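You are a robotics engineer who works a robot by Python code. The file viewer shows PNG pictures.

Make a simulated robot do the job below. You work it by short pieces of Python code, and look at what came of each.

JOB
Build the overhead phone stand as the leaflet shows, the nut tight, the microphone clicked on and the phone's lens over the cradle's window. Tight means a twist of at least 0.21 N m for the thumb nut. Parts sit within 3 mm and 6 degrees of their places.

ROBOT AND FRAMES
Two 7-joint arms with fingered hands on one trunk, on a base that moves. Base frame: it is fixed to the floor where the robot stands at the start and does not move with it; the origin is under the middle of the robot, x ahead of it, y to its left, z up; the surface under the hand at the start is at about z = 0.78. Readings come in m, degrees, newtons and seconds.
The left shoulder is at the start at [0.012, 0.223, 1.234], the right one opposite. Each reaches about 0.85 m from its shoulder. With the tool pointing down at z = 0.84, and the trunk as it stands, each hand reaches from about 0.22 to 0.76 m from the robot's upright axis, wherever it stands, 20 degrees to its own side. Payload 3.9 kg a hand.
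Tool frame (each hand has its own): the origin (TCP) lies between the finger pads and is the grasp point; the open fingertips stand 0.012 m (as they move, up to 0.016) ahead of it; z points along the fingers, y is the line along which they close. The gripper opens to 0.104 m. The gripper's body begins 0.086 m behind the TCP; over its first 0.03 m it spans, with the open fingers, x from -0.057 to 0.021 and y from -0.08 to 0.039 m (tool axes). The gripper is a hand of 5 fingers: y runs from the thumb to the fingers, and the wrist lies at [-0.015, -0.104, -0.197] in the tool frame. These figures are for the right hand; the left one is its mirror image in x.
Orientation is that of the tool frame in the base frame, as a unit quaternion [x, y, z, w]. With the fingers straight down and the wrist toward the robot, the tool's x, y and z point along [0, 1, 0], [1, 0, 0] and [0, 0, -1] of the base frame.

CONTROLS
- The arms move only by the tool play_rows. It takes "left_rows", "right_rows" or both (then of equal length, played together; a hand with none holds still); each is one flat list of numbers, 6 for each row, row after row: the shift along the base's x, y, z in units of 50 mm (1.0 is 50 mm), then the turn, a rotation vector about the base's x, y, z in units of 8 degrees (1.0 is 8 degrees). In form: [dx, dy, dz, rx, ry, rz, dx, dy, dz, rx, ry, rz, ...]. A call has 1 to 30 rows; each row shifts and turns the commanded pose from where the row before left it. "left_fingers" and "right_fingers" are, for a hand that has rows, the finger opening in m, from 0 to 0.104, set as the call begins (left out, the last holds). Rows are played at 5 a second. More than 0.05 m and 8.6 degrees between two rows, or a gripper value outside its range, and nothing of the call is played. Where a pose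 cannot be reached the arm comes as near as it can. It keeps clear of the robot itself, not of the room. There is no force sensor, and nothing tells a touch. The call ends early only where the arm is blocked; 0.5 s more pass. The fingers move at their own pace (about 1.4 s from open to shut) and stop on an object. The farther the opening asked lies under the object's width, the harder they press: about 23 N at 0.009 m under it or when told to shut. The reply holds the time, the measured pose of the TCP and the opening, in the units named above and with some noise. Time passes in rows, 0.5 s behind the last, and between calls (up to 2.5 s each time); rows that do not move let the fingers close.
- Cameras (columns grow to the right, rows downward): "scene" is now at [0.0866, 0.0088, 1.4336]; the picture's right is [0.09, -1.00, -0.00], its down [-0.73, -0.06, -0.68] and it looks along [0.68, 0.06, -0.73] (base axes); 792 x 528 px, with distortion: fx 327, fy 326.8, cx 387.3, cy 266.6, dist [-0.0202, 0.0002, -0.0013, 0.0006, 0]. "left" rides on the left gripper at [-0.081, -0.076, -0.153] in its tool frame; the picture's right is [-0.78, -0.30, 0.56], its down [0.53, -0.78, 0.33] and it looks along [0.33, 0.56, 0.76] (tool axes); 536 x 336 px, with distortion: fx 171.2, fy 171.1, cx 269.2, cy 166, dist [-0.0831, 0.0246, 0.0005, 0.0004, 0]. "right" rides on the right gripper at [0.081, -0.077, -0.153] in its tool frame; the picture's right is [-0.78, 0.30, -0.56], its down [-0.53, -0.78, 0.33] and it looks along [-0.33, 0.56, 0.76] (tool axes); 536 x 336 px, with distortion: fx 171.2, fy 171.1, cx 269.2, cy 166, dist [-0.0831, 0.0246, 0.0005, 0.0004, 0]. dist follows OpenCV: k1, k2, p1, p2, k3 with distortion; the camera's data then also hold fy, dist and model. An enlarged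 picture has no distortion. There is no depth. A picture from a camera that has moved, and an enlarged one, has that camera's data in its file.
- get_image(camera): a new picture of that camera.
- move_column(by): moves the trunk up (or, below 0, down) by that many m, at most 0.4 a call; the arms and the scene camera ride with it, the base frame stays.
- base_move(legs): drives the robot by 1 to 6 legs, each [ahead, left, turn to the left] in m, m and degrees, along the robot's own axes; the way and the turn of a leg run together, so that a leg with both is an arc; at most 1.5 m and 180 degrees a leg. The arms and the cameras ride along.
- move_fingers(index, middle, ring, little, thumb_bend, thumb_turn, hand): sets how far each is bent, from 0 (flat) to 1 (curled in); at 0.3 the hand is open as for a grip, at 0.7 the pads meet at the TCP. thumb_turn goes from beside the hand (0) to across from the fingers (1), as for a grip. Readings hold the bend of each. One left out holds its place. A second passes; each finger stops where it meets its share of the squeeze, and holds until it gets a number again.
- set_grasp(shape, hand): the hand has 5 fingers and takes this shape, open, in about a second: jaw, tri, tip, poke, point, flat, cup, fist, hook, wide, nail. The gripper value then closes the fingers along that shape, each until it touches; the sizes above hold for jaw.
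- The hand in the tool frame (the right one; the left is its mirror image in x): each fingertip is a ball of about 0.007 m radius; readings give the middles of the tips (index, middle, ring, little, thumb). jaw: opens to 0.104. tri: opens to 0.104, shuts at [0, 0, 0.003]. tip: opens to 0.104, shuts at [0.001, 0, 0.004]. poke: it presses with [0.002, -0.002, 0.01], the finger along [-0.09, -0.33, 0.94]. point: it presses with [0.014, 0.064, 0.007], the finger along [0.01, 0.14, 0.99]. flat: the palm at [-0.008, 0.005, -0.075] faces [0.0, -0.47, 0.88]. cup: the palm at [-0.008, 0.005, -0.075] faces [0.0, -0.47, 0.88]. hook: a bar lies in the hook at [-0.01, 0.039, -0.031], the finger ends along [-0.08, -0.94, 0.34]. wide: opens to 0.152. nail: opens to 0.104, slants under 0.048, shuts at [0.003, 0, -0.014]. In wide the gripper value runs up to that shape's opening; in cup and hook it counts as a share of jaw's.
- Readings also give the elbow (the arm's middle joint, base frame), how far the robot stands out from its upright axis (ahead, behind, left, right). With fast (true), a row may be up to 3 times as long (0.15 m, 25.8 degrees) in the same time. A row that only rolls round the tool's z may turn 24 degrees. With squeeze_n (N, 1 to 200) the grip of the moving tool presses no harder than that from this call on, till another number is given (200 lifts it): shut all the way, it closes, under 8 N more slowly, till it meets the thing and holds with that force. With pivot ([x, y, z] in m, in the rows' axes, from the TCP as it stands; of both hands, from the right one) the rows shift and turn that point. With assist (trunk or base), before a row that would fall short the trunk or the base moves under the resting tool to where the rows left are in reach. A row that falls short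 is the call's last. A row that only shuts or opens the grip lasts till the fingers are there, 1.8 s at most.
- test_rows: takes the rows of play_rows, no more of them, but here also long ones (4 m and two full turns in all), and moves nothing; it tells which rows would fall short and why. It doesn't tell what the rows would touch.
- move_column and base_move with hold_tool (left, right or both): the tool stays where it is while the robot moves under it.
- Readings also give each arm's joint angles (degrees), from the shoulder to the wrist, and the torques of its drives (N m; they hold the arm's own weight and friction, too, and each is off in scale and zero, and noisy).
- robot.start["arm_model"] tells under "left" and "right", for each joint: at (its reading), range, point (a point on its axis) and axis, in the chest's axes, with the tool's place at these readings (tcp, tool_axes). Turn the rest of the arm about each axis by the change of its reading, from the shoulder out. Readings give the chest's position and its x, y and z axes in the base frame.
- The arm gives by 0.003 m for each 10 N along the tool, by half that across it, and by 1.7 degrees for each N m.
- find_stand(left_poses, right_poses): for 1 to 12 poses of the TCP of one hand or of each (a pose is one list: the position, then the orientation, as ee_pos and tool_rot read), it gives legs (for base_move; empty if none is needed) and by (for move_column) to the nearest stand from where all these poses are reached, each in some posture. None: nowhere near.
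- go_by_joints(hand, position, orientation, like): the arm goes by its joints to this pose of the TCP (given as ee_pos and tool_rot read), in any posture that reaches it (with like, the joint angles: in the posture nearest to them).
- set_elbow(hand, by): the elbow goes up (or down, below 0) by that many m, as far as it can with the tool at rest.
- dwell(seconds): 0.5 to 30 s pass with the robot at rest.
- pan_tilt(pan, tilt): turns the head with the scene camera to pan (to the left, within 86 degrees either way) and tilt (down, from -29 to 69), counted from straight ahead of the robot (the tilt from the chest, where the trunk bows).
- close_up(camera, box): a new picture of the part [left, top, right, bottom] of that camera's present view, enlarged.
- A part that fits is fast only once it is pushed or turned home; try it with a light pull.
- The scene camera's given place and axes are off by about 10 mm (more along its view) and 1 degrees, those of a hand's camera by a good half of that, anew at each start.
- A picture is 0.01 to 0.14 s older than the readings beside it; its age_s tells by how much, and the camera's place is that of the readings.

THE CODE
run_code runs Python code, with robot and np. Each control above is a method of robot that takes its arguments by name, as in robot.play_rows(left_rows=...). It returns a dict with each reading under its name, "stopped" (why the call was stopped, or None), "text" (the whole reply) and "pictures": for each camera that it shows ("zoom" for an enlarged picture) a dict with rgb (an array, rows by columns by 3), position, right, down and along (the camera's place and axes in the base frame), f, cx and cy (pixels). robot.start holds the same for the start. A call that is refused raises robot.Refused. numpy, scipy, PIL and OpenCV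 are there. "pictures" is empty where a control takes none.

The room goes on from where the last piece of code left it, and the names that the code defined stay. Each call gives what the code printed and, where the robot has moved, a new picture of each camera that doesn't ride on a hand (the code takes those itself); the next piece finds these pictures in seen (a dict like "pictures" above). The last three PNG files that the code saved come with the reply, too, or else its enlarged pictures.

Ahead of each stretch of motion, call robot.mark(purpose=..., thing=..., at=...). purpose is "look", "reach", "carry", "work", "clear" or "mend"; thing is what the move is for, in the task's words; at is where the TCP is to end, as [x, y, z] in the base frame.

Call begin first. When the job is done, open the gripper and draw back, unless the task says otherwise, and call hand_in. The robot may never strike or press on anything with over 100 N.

Request:
begin()

```text
The code runs in /workdir/runs/start0.
time_s: 0.0
left_ee_pos: [0.5094, 0.2302, 1.0304]
left_tool_rot: [0.707, 0.707, -0.001, 0.0]
left_opening: 0.1035
left_shape: jaw
left_bend: [0.3, 0.3, 0.3, 0.3, 0.3, 0.97]
left_fingertips: [[-0.0065, 0.0589, 0.0034], [0.0104, 0.0588, 0.0041], [0.0278, 0.0596, 0.0005], [0.0429, 0.0572, -0.0196], [-0.0002, -0.06, 0.0029]]
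left_joint angles: [44.7, 34.6, -26.6, 110.9, 34.6, -99.3, 33.7]
left_joint torques: [13.85, 2.53, 5.51, 3.1, -0.4, 0.73, -0.09]
left_elbow: [0.214, 0.4009, 1.0455]
right_ee_pos: [0.5232, -0.175, 1.0795]
right_tool_rot: [0.707, 0.707, 0.0, -0.001]
right_opening: 0.1034
right_shape: jaw
right_bend: [0.3, 0.3, 0.3, 0.3, 0.3, 0.97]
right_fingertips: [[0.006, 0.0585, 0.0034], [-0.0111, 0.0595, 0.004], [-0.0281, 0.0596, -0.0005], [-0.0428, 0.0577, -0.0196], [0.0, -0.0594, 0.002]]
right_joint angles: [48.8, 12.6, -16.7, 107.0, 16.5, -113.6, 21.2]
right_joint torques: [12.75, 0.0, 2.0, 6.32, -0.09, 0.24, -0.24]
right_elbow: [0.2655, -0.2882, 1.0361]
trunk travel left (down, up): [-0.347, 0.044]
robot x, y, heading: [-0.0021, 0.0012, -0.1]
stands out: [0.599, 0.336, 0.48, 0.352]
chest position: [-0.0262, 0.0001, 1.2337]
chest axes: [[1.0, 0.0, -0.0097], [0.0, 1.0, -0.0005], [0.0097, 0.0005, 1.0]]
head pan, tilt: [5.1, 46.3]
at 0 s; pictures: scene
```

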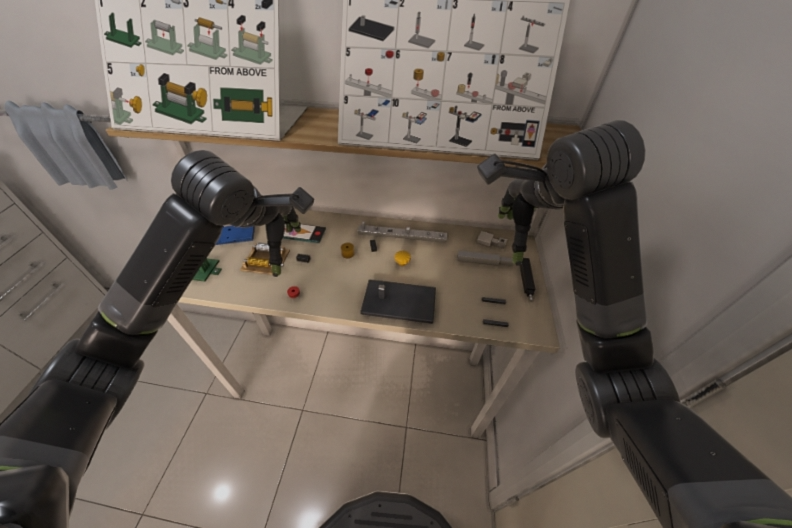

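```python
from PIL import Image
import json
def save(p,name):
    Image.fromarray(np.asarray(p['rgb']).astype(np.uint8)).save(name)
print(robot.start.keys())
r=robot.close_up(camera='scene',box=[330,0,580,165]); 
p=r['pictures']['zoom']; print(p.keys(), p['rgb'].shape); save(p,'a.png')
print(r['text'])
r=robot.close_up(camera='scene',box=[340,200,560,340]); save(r['pictures']['zoom'],'b.png')
r=robot.close_up(camera='scene',box=[170,190,390,330]); save(r['pictures']['zoom'],'c.png')
print(robot.start['arm_model'])
```

```text
dict_keys(['stopped', 'text', 'time_s', 'left_ee_pos', 'left_tool_rot', 'left_opening', 'left_shape', 'left_bend', 'left_fingertips', 'left_joint angles', 'left_joint torques', 'left_elbow', 'right_ee_pos', 'right_tool_rot', 'right_opening', 'right_shape', 'right_bend', 'right_fingertips', 'right_joint angles', 'right_joint torques', 'right_elbow', 'trunk travel left (down, up)', 'robot x, y, heading', 'stands out', 'chest position', 'chest axes', 'head pan, tilt', 'pictures', 'arm_model'])
dict_keys(['position', 'right', 'down', 'along', 'f', 'cx', 'cy', 'age_s', 'rgb']) (524, 792, 3)
3.09 times; it has an f, cx and cy of its own
{'left': {'at': [44.71, 34.63, -26.63, 110.9, 34.59, -99.25, 33.72], 'range': [[-66.0, 170.0], [-23.0, 147.0], [-147.0, 147.0], [2.0, 144.0], [-164.0, 164.0], [-115.0, 115.0], [-172.0, 172.0]], 'point': [[0.0381, 0.1529, 0.0007], [0.0381, 0.2224, 0.0007], [0.0951, 0.2783, -0.0566], [0.2443, 0.4013, -0.1815], [0.3145, 0.3563, -0.1284], [0.4283, 0.2437, 0.0006], [0.4618, 0.2437, -0.043]], 'axis': [[0.0, -1.0, -0.0005], [0.7096, -0.0004, 0.7046], [-0.5798, -0.5686, 0.5836], [0.0398, -0.7352, -0.6767], [-0.5534, 0.5477, -0.6275], [-0.4396, -0.832, -0.3385], [-0.6093, -0.0007, 0.793]], 'slides': [False, False, False, False, False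, False, False], 'tcp': [0.5346, 0.2288, -0.1957], 'tool_axes': [[-0.0008, 1.0, 0.0003], [1.0, 0.0008, 0.0094], [0.0094, 0.0003, -1.0]]}, 'right': {'at': [48.82, 12.56, -16.69, 106.95, 16.52, -113.62, 21.22], 'range': [[-66.0, 170.0], [-23.0, 147.0], [-147.0, 147.0], [2.0, 144.0], [-164.0, 164.0], [-115.0, 115.0], [-172.0, 172.0]], 'point': [[0.0381, -0.1542, 0.0005], [0.0381, -0.2237, 0.0005], [0.1104, -0.245, -0.0626], [0.2926, -0.2892, -0.1961], [0.3525, -0.2597, -0.1233], [0.4415, -0.1916, 0.0492], [0.475, -0.1916, 0.0056]], 'axis': [[0.0, -1.0, -0.0005], [-0.6573, 0.0004, -0.7536], [0.7356, -0.2171, -0.6417], [0.0318, -0.9351, 0.3528], [0.4328, 0.3311, 0.8385], [0.2867, -0.9324, 0.2202], [0.6097, 0.0003, -0.7926]], 'slides': [False, False, False, False, False, False, False], 'tcp': [0.5479, -0.1765, -0.147], 'tool_axes': [[0.0003, 1.0, 0.0006], [1.0, -0.0003, 0.0099], [0.0099, 0.0006, -1.0]]}}
at 0 s; pictures: a.png, b.png, c.png
```

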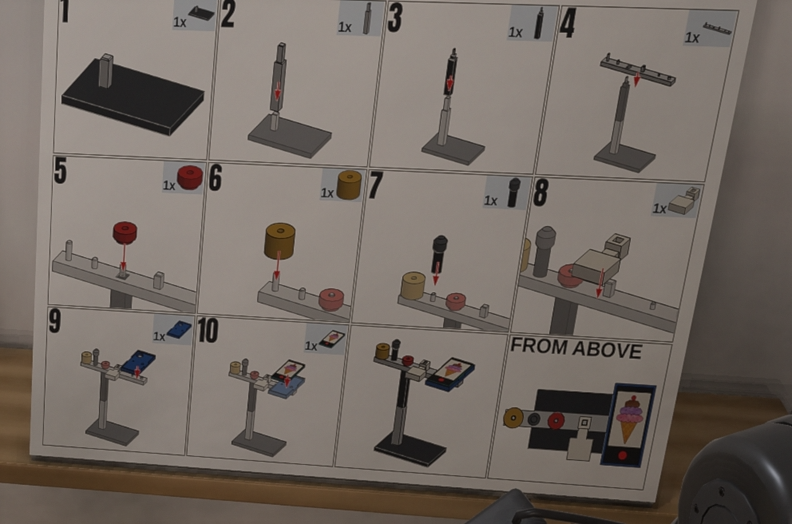

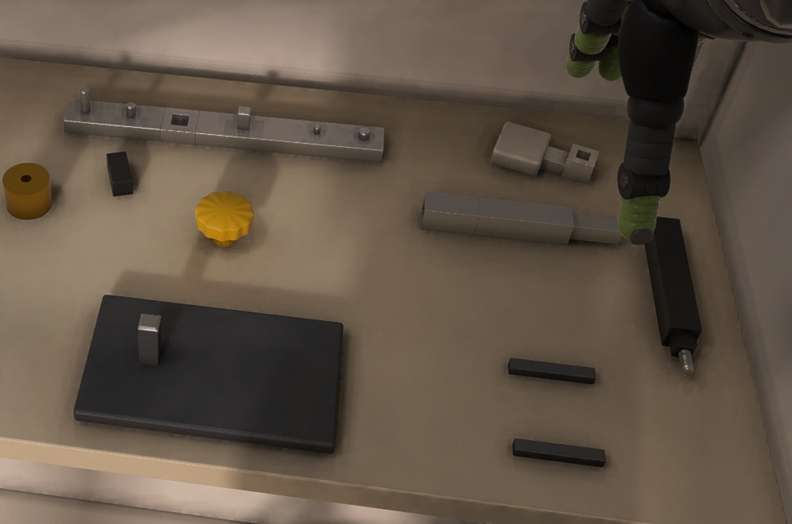

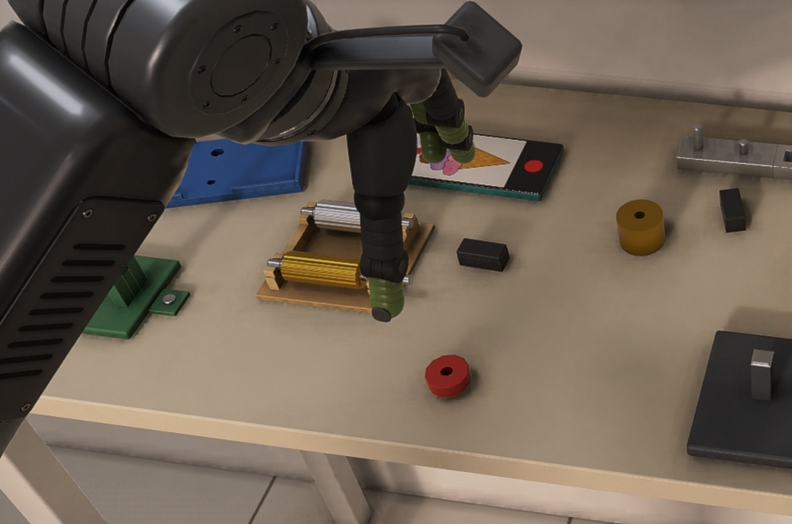

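```python
def cu(cam,box,name):
    r=robot.close_up(camera=cam,box=box); p=r['pictures']['zoom']; save(p,name); return p
cu('scene',[340,0,460,80],'a.png')
cu('scene',[450,0,570,80],'b.png')
cu('scene',[335,70,455,150],'c.png')
```

```text
at 0 s; pictures: a.png, b.png, c.png
```

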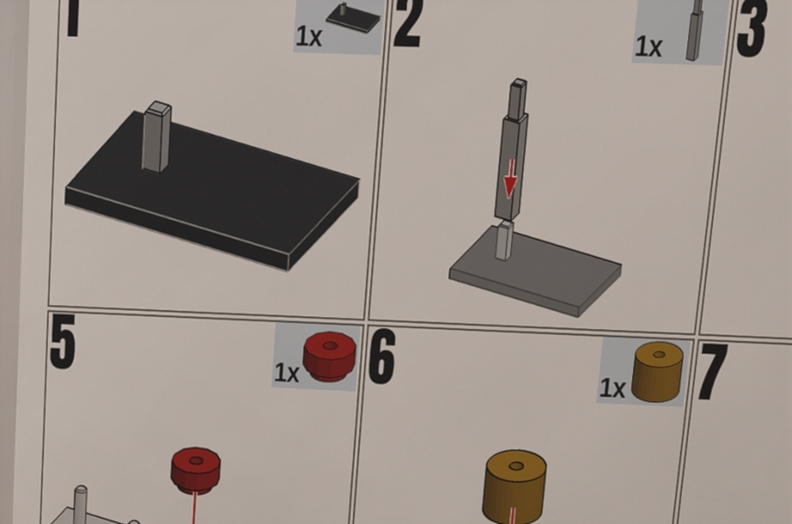

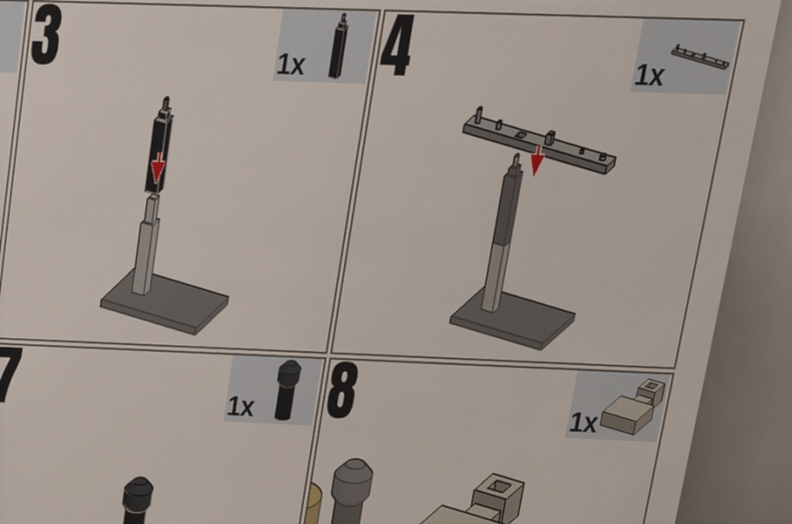

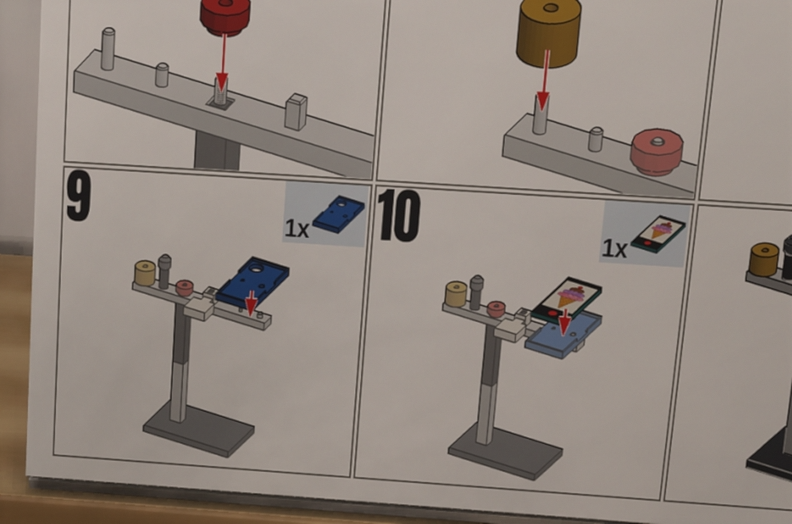

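```python
cu('scene',[435,80,555,160],'a.png')
cu('scene',[480,105,552,153],'b.png')
cu('scene',[95,0,295,135],'c.png')
```

```text
at 0 s; pictures: a.png, b.png, c.png
```

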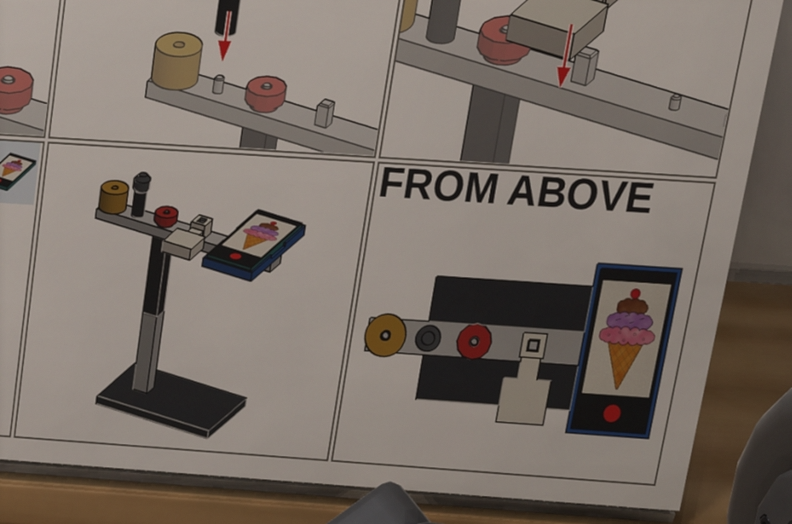

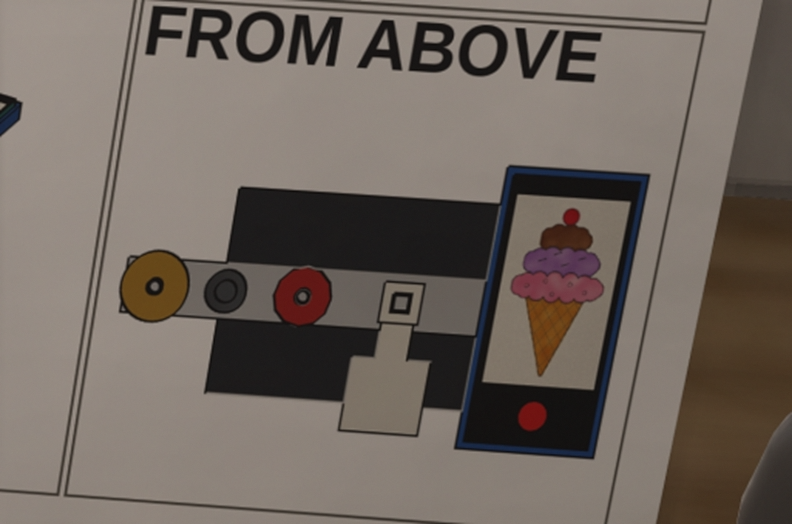

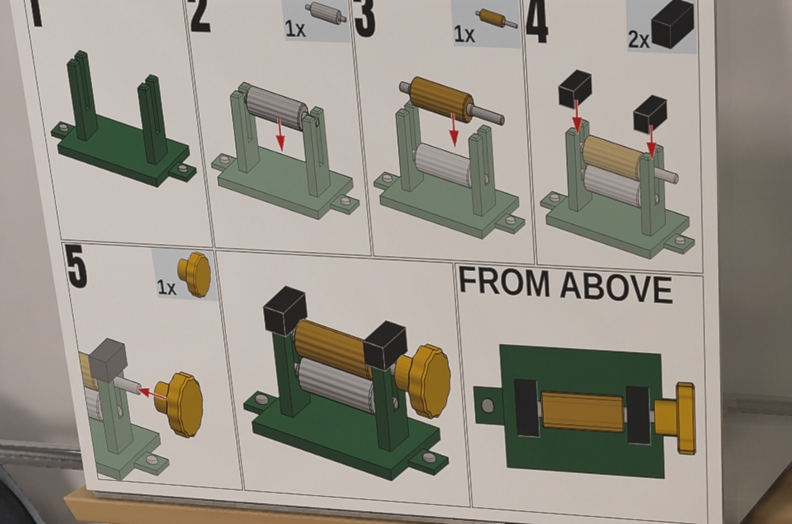

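```python
def gi(cam,name=None):
    r=robot.get_image(camera=cam); p=r['pictures'][cam]
    if name: save(p,name)
    return p
pl=gi('left'); pr=gi('right'); ps=gi('scene')
for p,n in((pl,'a.png'),(pr,'b.png')):
    Image.fromarray(p['rgb']).resize((1072,672),Image.LANCZOS).save(n)
Image.fromarray(ps['rgb']).resize((1584,1056),Image.LANCZOS).save('c.png')
print({k:v for k,v in pl.items() if k!='rgb'})
print({k:v for k,v in ps.items() if k!='rgb'})
```

```text
{'position': array([0.4323, 0.148 , 1.185 ]), 'right': array([-0.2961, -0.7763, -0.5565]), 'down': array([-0.778 ,  0.5341, -0.3308]), 'along': array([ 0.5541,  0.335 , -0.7621]), 'f': 171.2, 'cx': 269.2, 'cy': 166.0, 'fy': 171.1, 'dist': array([-0.0831,  0.0246,  0.0005,  0.0004,  0.    ]), 'model': 'radial', 'age_s': 0.047}
{'position': array([0.0866, 0.0088, 1.4336]), 'right': array([ 8.860e-02, -9.961e-01, -3.000e-04]), 'down': array([-0.7265, -0.0644, -0.6841]), 'along': array([ 0.6814,  0.0609, -0.7294]), 'f': 327.0, 'cx': 387.3, 'cy': 266.6, 'fy': 326.8, 'dist': array([-0.0202,  0.0002, -0.0013,  0.0006,  0.    ]), 'model': 'radial', 'age_s': 0.025}
at 0 s; pictures: a.png, b.png, c.png
```

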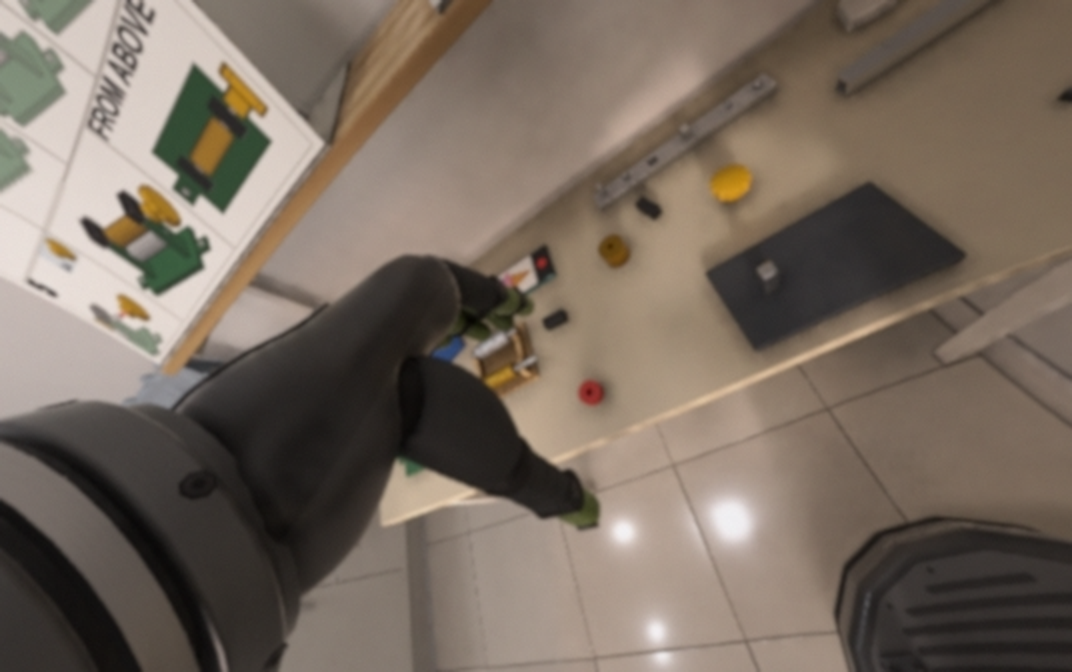

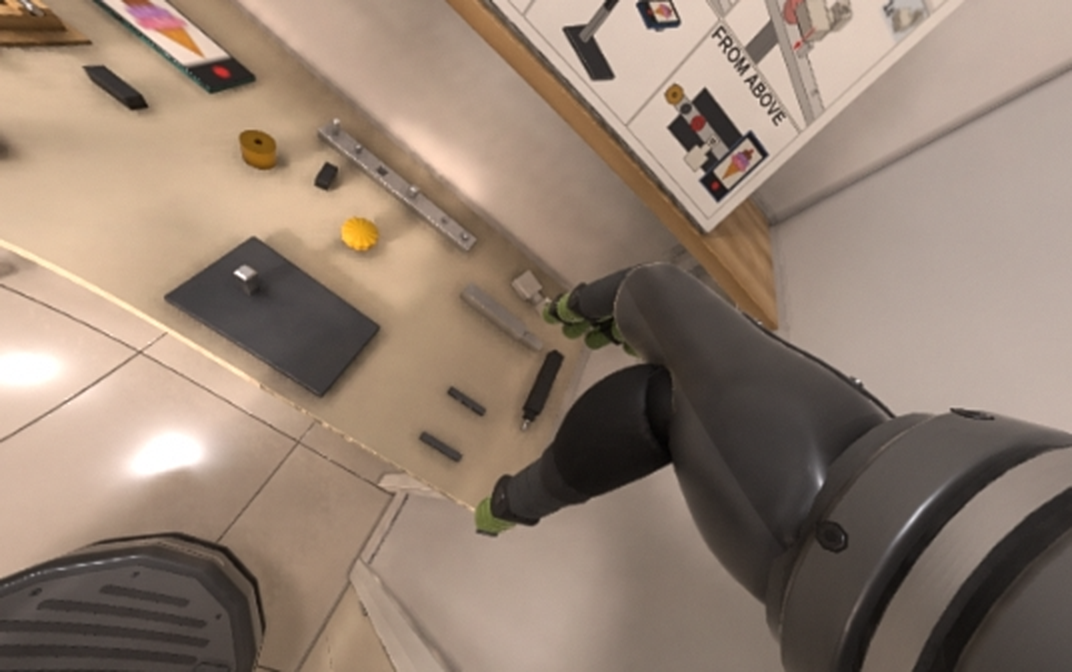

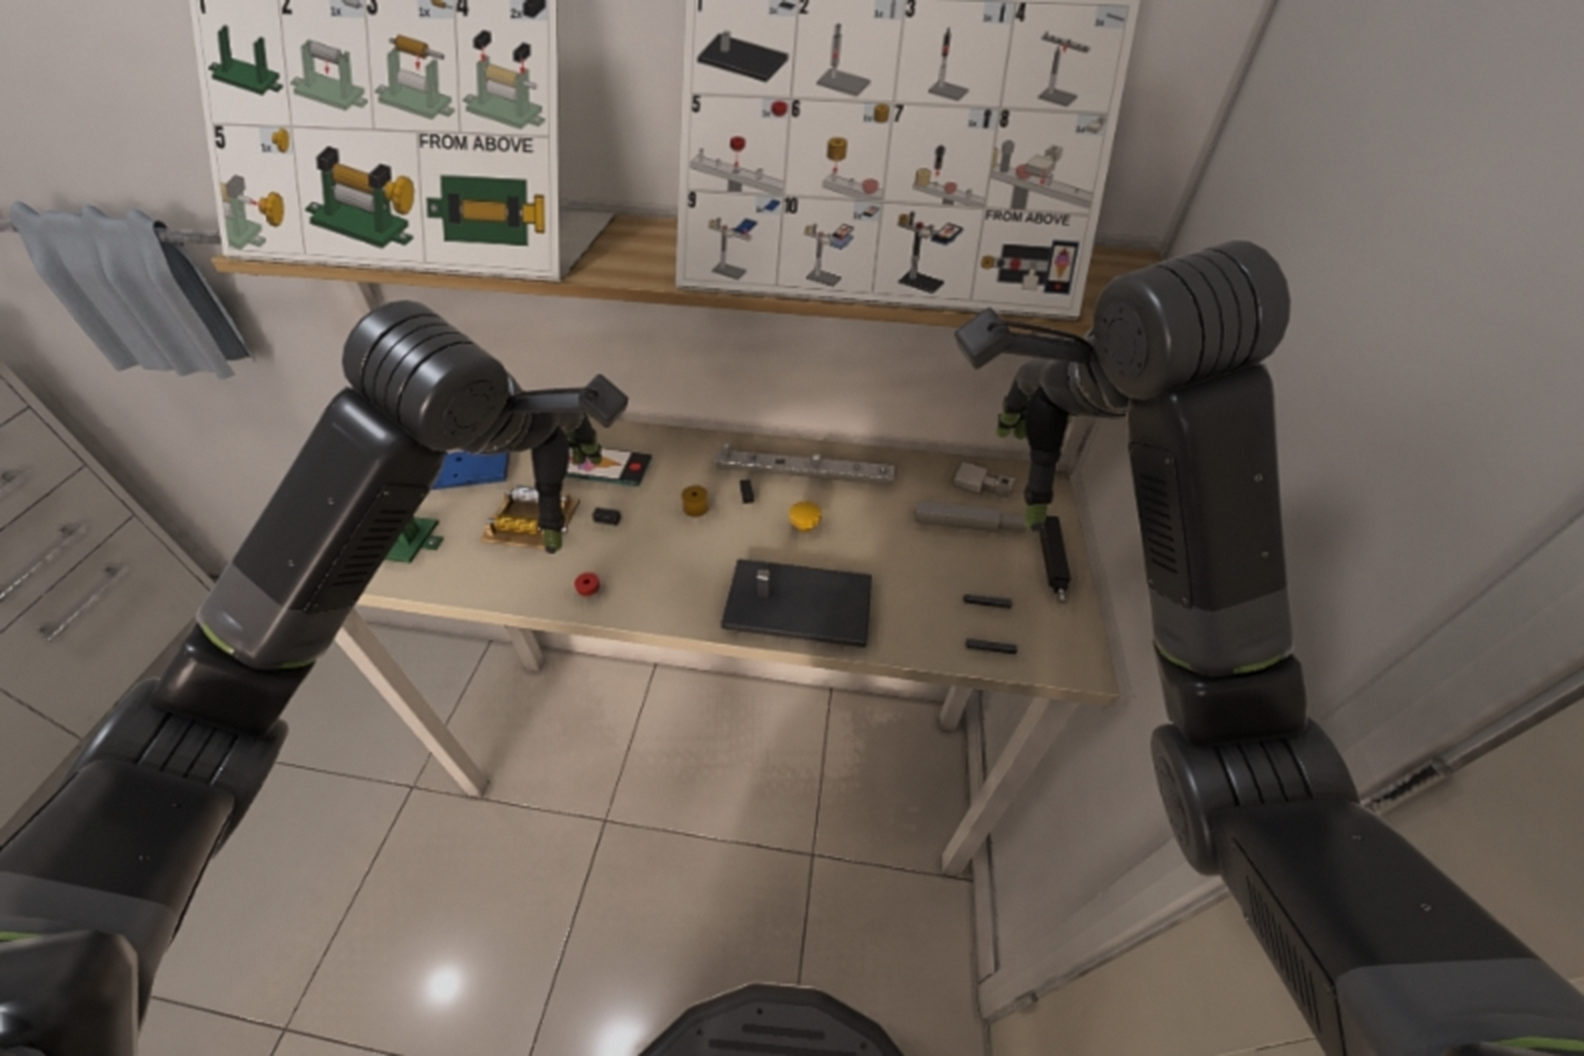

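```python
import cv2
from scipy.spatial.transform import Rotation as Rot
np.set_printoptions(precision=4,suppress=True,linewidth=150)
def Rc(p): return np.array([p['right'],p['down'],p['along']],float).T
def Kof(p): return np.array([[p['f'],0,p['cx']],[0,p.get('fy',p['f']),p['cy']],[0,0,1.]])
def ray(p,u,v):
    if 'dist' in p:
        xy=cv2.undistortPointsIter(np.array([[[u,v]]],float),Kof(p),np.array(p['dist'],float),None,None,(3,50,1e-9))[0,0]
    else: xy=[(u-p['cx'])/p['f'],(v-p['cy'])/p['f']]
    d=Rc(p)@np.array([xy[0],xy[1],1.]); return np.array(p['position'],float),d/np.linalg.norm(d)
def onz(p,u,v,z):
    o,d=ray(p,u,v); return o+d*(z-o[2])/d[2]
def proj(p,X):
    X=np.atleast_2d(np.array(X,float)); c=(X-np.array(p['position']))@Rc(p)
    d=np.array(p['dist'],float) if 'dist' in p else np.zeros(5)
    uv,_=cv2.projectPoints(c,np.zeros(3),np.zeros(3),Kof(p),d); return uv[:,0,:].squeeze()
def tri(*obs):
    A=np.zeros((3,3));b=np.zeros(3);rs=[]
    for p,u,v in obs:
        o,d=ray(p,u,v); M=np.eye(3)-np.outer(d,d); A+=M;b+=M@o; rs.append((M,o))
    X=np.linalg.solve(A,b); return X,[round(float(np.linalg.norm(M@(X-o))),4) for M,o in rs]
z1=cu('scene',[440,215,560,295],'a.png')
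z2=cu('scene',[440,265,560,345],'b.png')
z3=cu('scene',[345,255,465,335],'c.png')
```

```text
at 0 s; pictures: a.png, b.png, c.png
```

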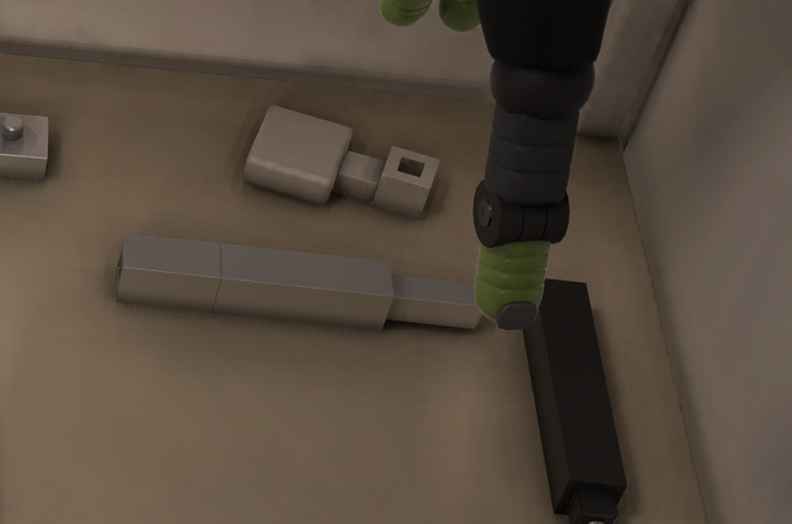

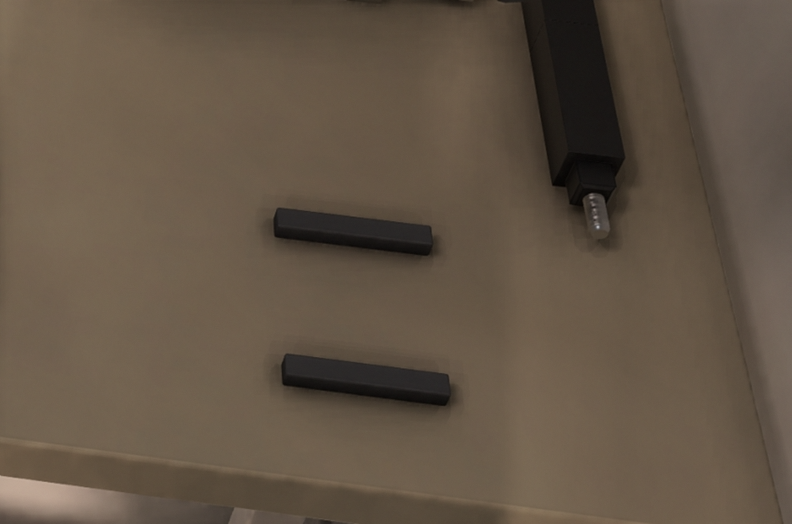

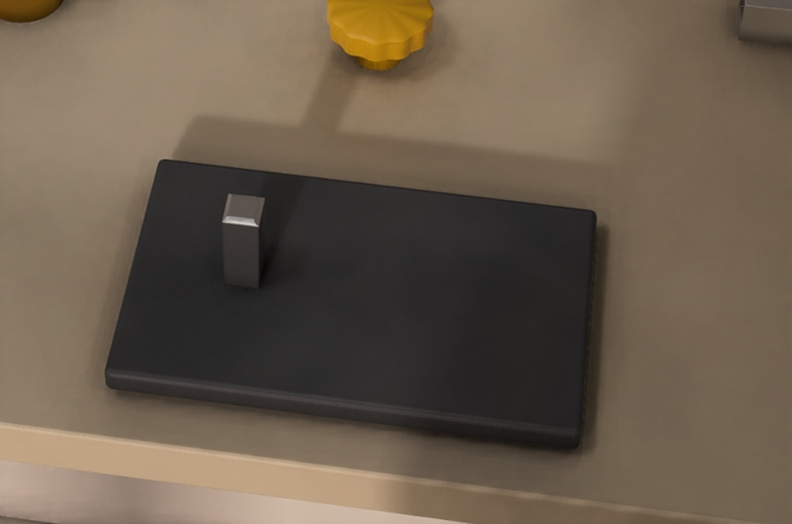

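```python
z4=cu('scene',[335,205,455,285],'a.png')
z5=cu('scene',[245,215,365,305],'b.png')
z6=cu('scene',[175,215,295,295],'c.png')
```

```text
at 0 s; pictures: a.png, b.png, c.png
```

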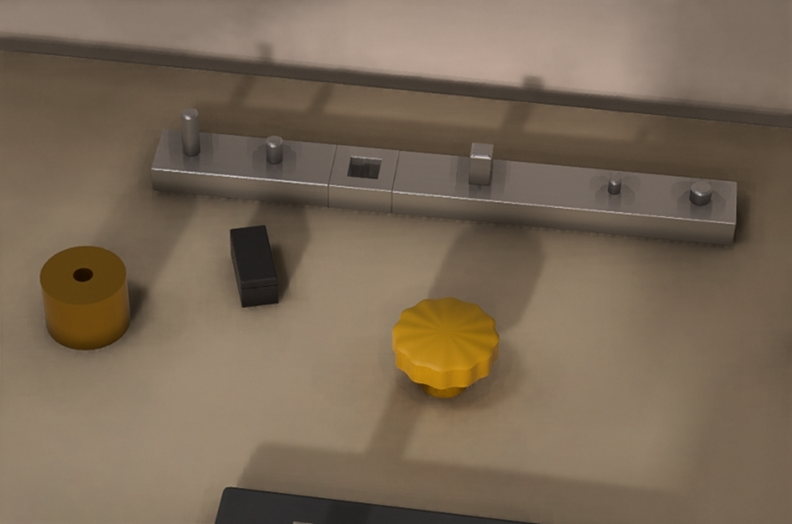

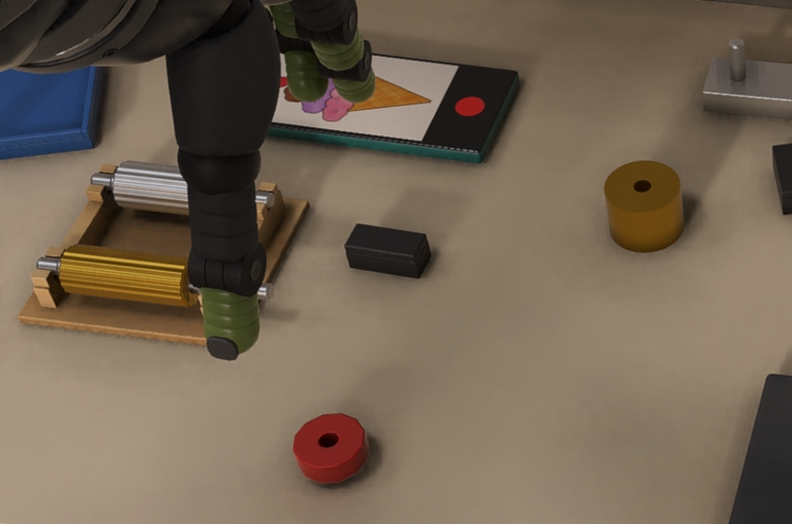

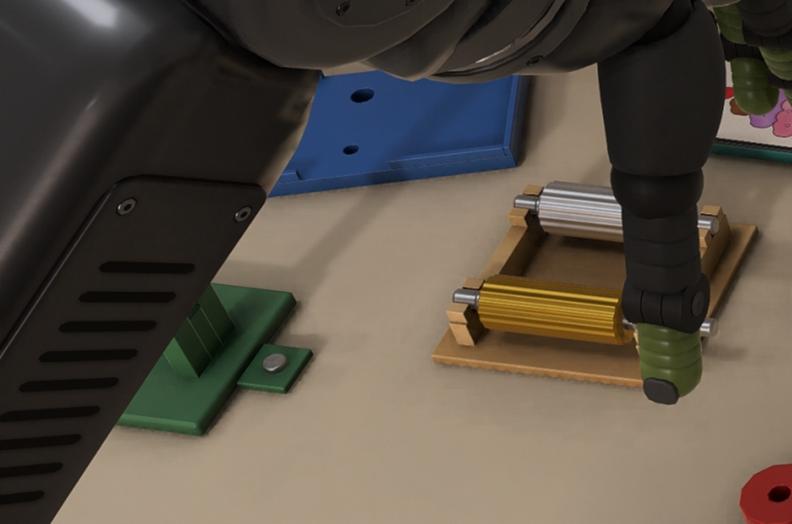

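```python
ZT=0.78
def P(p,name,pts):
    print(name,[onz(p,u,v,z).round(4).tolist() for u,v,z in pts])
P(z3,'base top corners',[(161,160,.792),(597,211,.792),(582,432,.792),(105,373,.792)])
P(z3,'base bottom corners',[(579,449,.78),(107,388,.78)])
P(z3,'peg foot',[(224,285,.792),(259,288,.792)])
P(z3,'table edge',[(0,423,.78),(700,508,.78)])
P(z1,'table back',[(0,55,.78),(620,138,.78),(700,510,.78)])
P(z1,'post1 bottom',[(116,301,.78),(383,329,.78)])
P(z1,'post1 top',[(123,236,.804),(391,262,.804),(393,294,.804),(122,267,.804)])
P(z2,'post2',[(553,185,.78),(568,153,.804),(624,158,.804),(598,238,.792)])
P(z1,'post2',[(587,283,.804),(545,280,.804)])
P(z2,'bars',[(274,236,.78),(431,255,.78),(282,385,.78),(448,405,.78)])
P(z4,'boom',[(153,190,.78),(733,243,.78),(153,170,.792),(736,222,.792),(737,182,.792),(163,131,.792)])
P(z4,'weight',[(87,325,.78)])
P(z5,'nut',[(331,455,.78)])
P(z5,'phone',[(481,163,.78),(518,72,.79),(481,152,.79),(270,124,.79)])
P(z6,'cradle',[(515,167,.78),(270,196,.78)])
P(z1,'lamp',[(245,182,.78),(325,205,.78),(420,218,.78)])
print(onz(ps,540,160,1.0),onz(ps,340,148,1.0))
```

```text
base top corners [[0.636, 0.1056, 0.792], [0.6249, -0.0667, 0.792], [0.522, -0.0601, 0.792], [0.5323, 0.1129, 0.792]]
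base bottom corners [[0.5228, -0.0603, 0.78], [0.534, 0.1131, 0.78]]
peg foot [[0.5762, 0.074, 0.792], [0.5759, 0.0607, 0.792]]
table edge [[0.5153, 0.1498, 0.78], [0.5019, -0.1027, 0.78]]
table back [[0.8968, -0.0833, 0.78], [0.8617, -0.3669, 0.78], [0.6408, -0.3503, 0.78]]
post1 bottom [[0.7355, -0.1294, 0.78], [0.7289, -0.2407, 0.78]]
post1 top [[0.7507, -0.1295, 0.804], [0.7449, -0.2404, 0.804], [0.7259, -0.2385, 0.804], [0.7319, -0.1279, 0.804]]
post2 [[0.6344, -0.2933, 0.78], [0.6307, -0.291, 0.804], [0.6301, -0.3118, 0.804], [0.5999, -0.2996, 0.792]]
post2 [[0.7395, -0.3197, 0.804], [0.7397, -0.3027, 0.804]]
bars [[0.5995, -0.1817, 0.78], [0.5957, -0.2403, 0.78], [0.5316, -0.1773, 0.78], [0.5283, -0.2358, 0.78]]
boom [[0.8238, 0.164, 0.78], [0.8111, -0.1018, 0.78], [0.824, 0.1632, 0.792], [0.8118, -0.1016, 0.792], [0.8392, -0.103, 0.792], [0.8519, 0.1627, 0.792]]
weight [[0.7335, 0.1792, 0.78]]
nut [[0.5828, 0.2931, 0.78]]
phone [[0.7743, 0.2708, 0.78], [0.8346, 0.2637, 0.79], [0.7717, 0.2687, 0.79], [0.783, 0.3809, 0.79]]
cradle [[0.7676, 0.4716, 0.78], [0.739, 0.5746, 0.78]]
lamp [[0.8162, -0.1917, 0.78], [0.8041, -0.2258, 0.78], [0.7993, -0.2668, 0.78]]
[ 0.9108 -0.3218  1.    ] [0.928  0.2152 1.    ]
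at 0 s; pictures: none, as the robot has not moved
```

```python
w1=cu('scene',[420,300,760,528],'a.png')
w2=cu('scene',[470,90,650,210],'b.png')
w3=cu('right',[250,60,430,200],'c.png')
for uv in [(487,370),(493,510),(478,435),(240,397),(268,334),(475,362),(385,492)]:
    print(uv,onz(ps,*uv,0.0))
print(onz(ps,385,492,0.25))
```

```text
(487, 370) [ 0.8093 -0.3916  0.    ]
(493, 510) [ 0.2708 -0.3525  0.    ]
(478, 435) [ 0.5205 -0.3227  0.    ]
(240, 397) [0.5833 0.7048 0.    ]
(268, 334) [0.9065 0.688  0.    ]
(475, 362) [ 0.8453 -0.3396  0.    ]
(385, 492) [0.2924 0.0365 0.    ]
[0.2565 0.0316 0.25  ]
at 0 s; pictures: a.png, b.png, c.png
```

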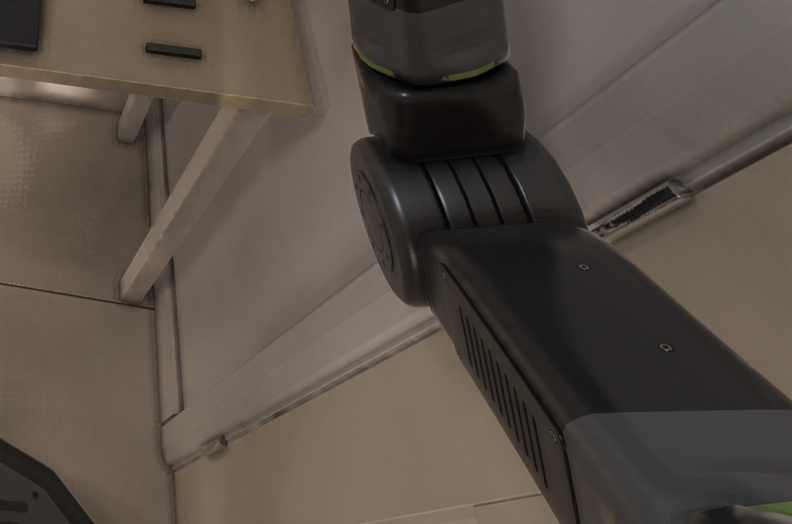

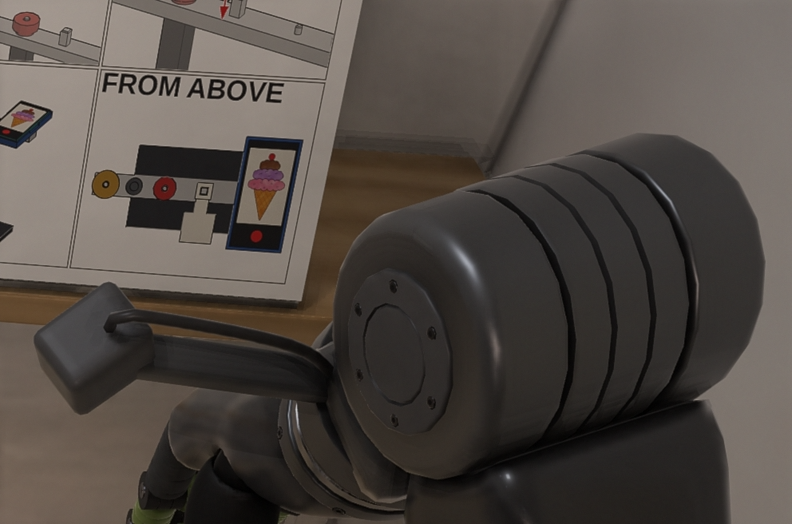

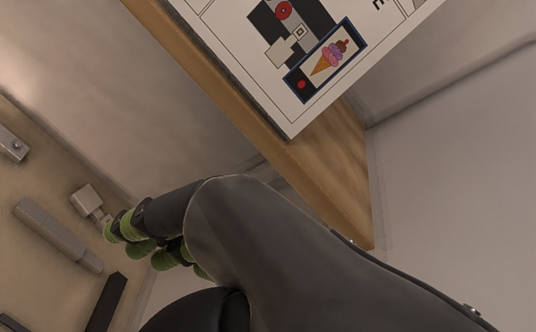

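```python
print('leaflet corner',tri((w2,303,301),(w3,290,139)))
print('shelf back corner',tri((w2,488,175),(w3,365,128)))
X,_=tri((w2,303,301),(w3,290,139))
print('shelf front right', onz(w3,375,247,X[2]), 'front', onz(w2,0,293,X[2]), onz(ps,108,131,X[2]))
print('red btn',tri((w2,259,236),(w3,302,84)))
AM=robot.start['arm_model']
def fk(hand,q,full=False):
    m=AM[hand]; R=np.eye(3); t=np.zeros(3); pts=[];axs=[]
    for i in range(7):
        a=np.array(m['axis'][i]);a=a/np.linalg.norm(a); p=np.array(m['point'][i])
        pts.append(R@p+t);axs.append(R@a)
        Ri=Rot.from_rotvec(a*np.radians(q[i]-m['at'][i])).as_matrix()
        t=t+R@(p-Ri@p); R=R@Ri
    T=R@np.array(m['tcp'])+t; Rt=R@np.array(m['tool_axes']).T
    return (T,Rt,np.array(pts),np.array(axs)) if full else (T,Rt)
s=robot.start
for h in('left','right'):
    T,Rt=fk(h,s[h+'_joint angles']); C=np.array(s['chest axes']).T
    print(h,C@T+s['chest position'],s[h+'_ee_pos'])
```

```text
leaflet corner (array([ 0.6276, -0.2048,  1.1553]), [0.0031, 0.0031])
shelf back corner (array([ 0.7846, -0.3304,  1.1418]), [0.0035, 0.0035])
shelf front right [ 0.6169 -0.2881  1.1553] front [ 0.6173 -0.0849  1.1553] [0.6616 0.6123 1.1553]
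red btn (array([ 0.6291, -0.1817,  1.1775]), [0.0001, 0.0001])
left [0.5064 0.2287 1.0327] [0.5094, 0.2302, 1.0304]
right [ 0.5202 -0.1767  1.0815] [0.5232, -0.175, 1.0795]
at 0 s; pictures: none, as the robot has not moved
```

```python
def cu2(cam,box,name,scale=None):
    r=robot.close_up(camera=cam,box=[int(b) for b in box]); p=r['pictures']['zoom']; 
    im=p['rgb']
    if scale: im=cv2.resize(im,None,fx=scale,fy=scale,interpolation=cv2.INTER_CUBIC)
    if name: Image.fromarray(im).save(name)
    return p
r1=cu2('right',[75,100,205,205],'a.png')
r2=cu2('right',[145,45,255,135],'b.png')
r3=cu2('right',[195,125,315,240],'c.png')
for p in (r1,r2,r3): print({k:v for k,v in p.items() if k!='rgb'},p['rgb'].shape)
print({k:v for k,v in pr.items() if k!='rgb'})
```

```text
{'position': array([ 0.4465, -0.093 ,  1.2327]), 'right': array([ 0.2969, -0.777 ,  0.5549]), 'down': array([-0.7781, -0.5338, -0.331 ]), 'along': array([ 0.5535, -0.3336, -0.7631]), 'f': 502.2, 'cx': 670.2, 'cy': 209.0, 'age_s': 0.045} (332, 536, 3)
{'position': array([ 0.4465, -0.093 ,  1.2327]), 'right': array([ 0.2969, -0.777 ,  0.5549]), 'down': array([-0.7781, -0.5338, -0.331 ]), 'along': array([ 0.5535, -0.3336, -0.7631]), 'f': 576.9, 'cx': 515.9, 'cy': 436.7, 'age_s': 0.045} (332, 536, 3)
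{'position': array([ 0.4465, -0.093 ,  1.2327]), 'right': array([ 0.2969, -0.777 ,  0.5549]), 'down': array([-0.7781, -0.5338, -0.331 ]), 'along': array([ 0.5535, -0.3336, -0.7631]), 'f': 480.8, 'cx': 309.6, 'cy': 117.6, 'age_s': 0.045} (332, 536, 3)
{'position': array([ 0.4465, -0.093 ,  1.2327]), 'right': array([ 0.2969, -0.777 ,  0.5549]), 'down': array([-0.7781, -0.5338, -0.331 ]), 'along': array([ 0.5535, -0.3336, -0.7631]), 'f': 171.2, 'cx': 269.2, 'cy': 166.0, 'fy': 171.1, 'dist': array([-0.0831,  0.0246,  0.0005,  0.0004,  0.    ]), 'model': 'radial', 'age_s': 0.045}
at 0 s; pictures: a.png, b.png, c.png
```

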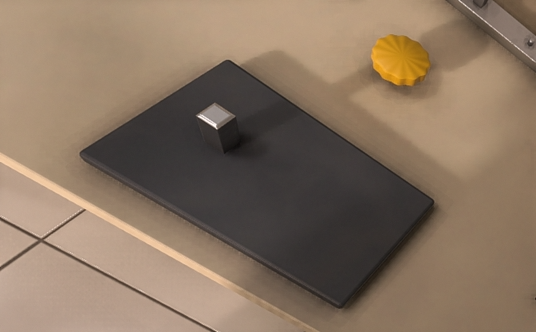

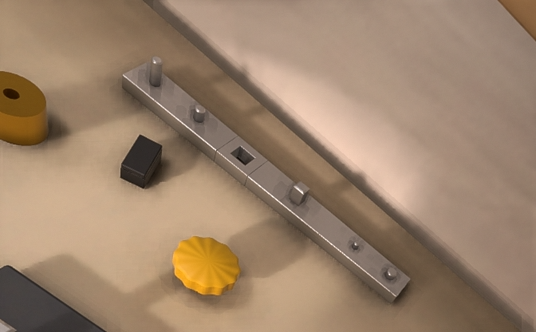

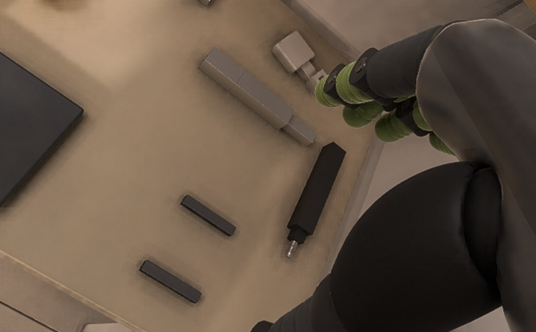

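```python
l1=cu2('left',[345,70,490,180],'a.png',2)
l2=cu2('left',[285,30,400,135],'b.png',2)
l3=cu2('left',[220,115,340,210],'c.png',2)
```

```text
at 0 s; pictures: a.png, b.png, c.png
```

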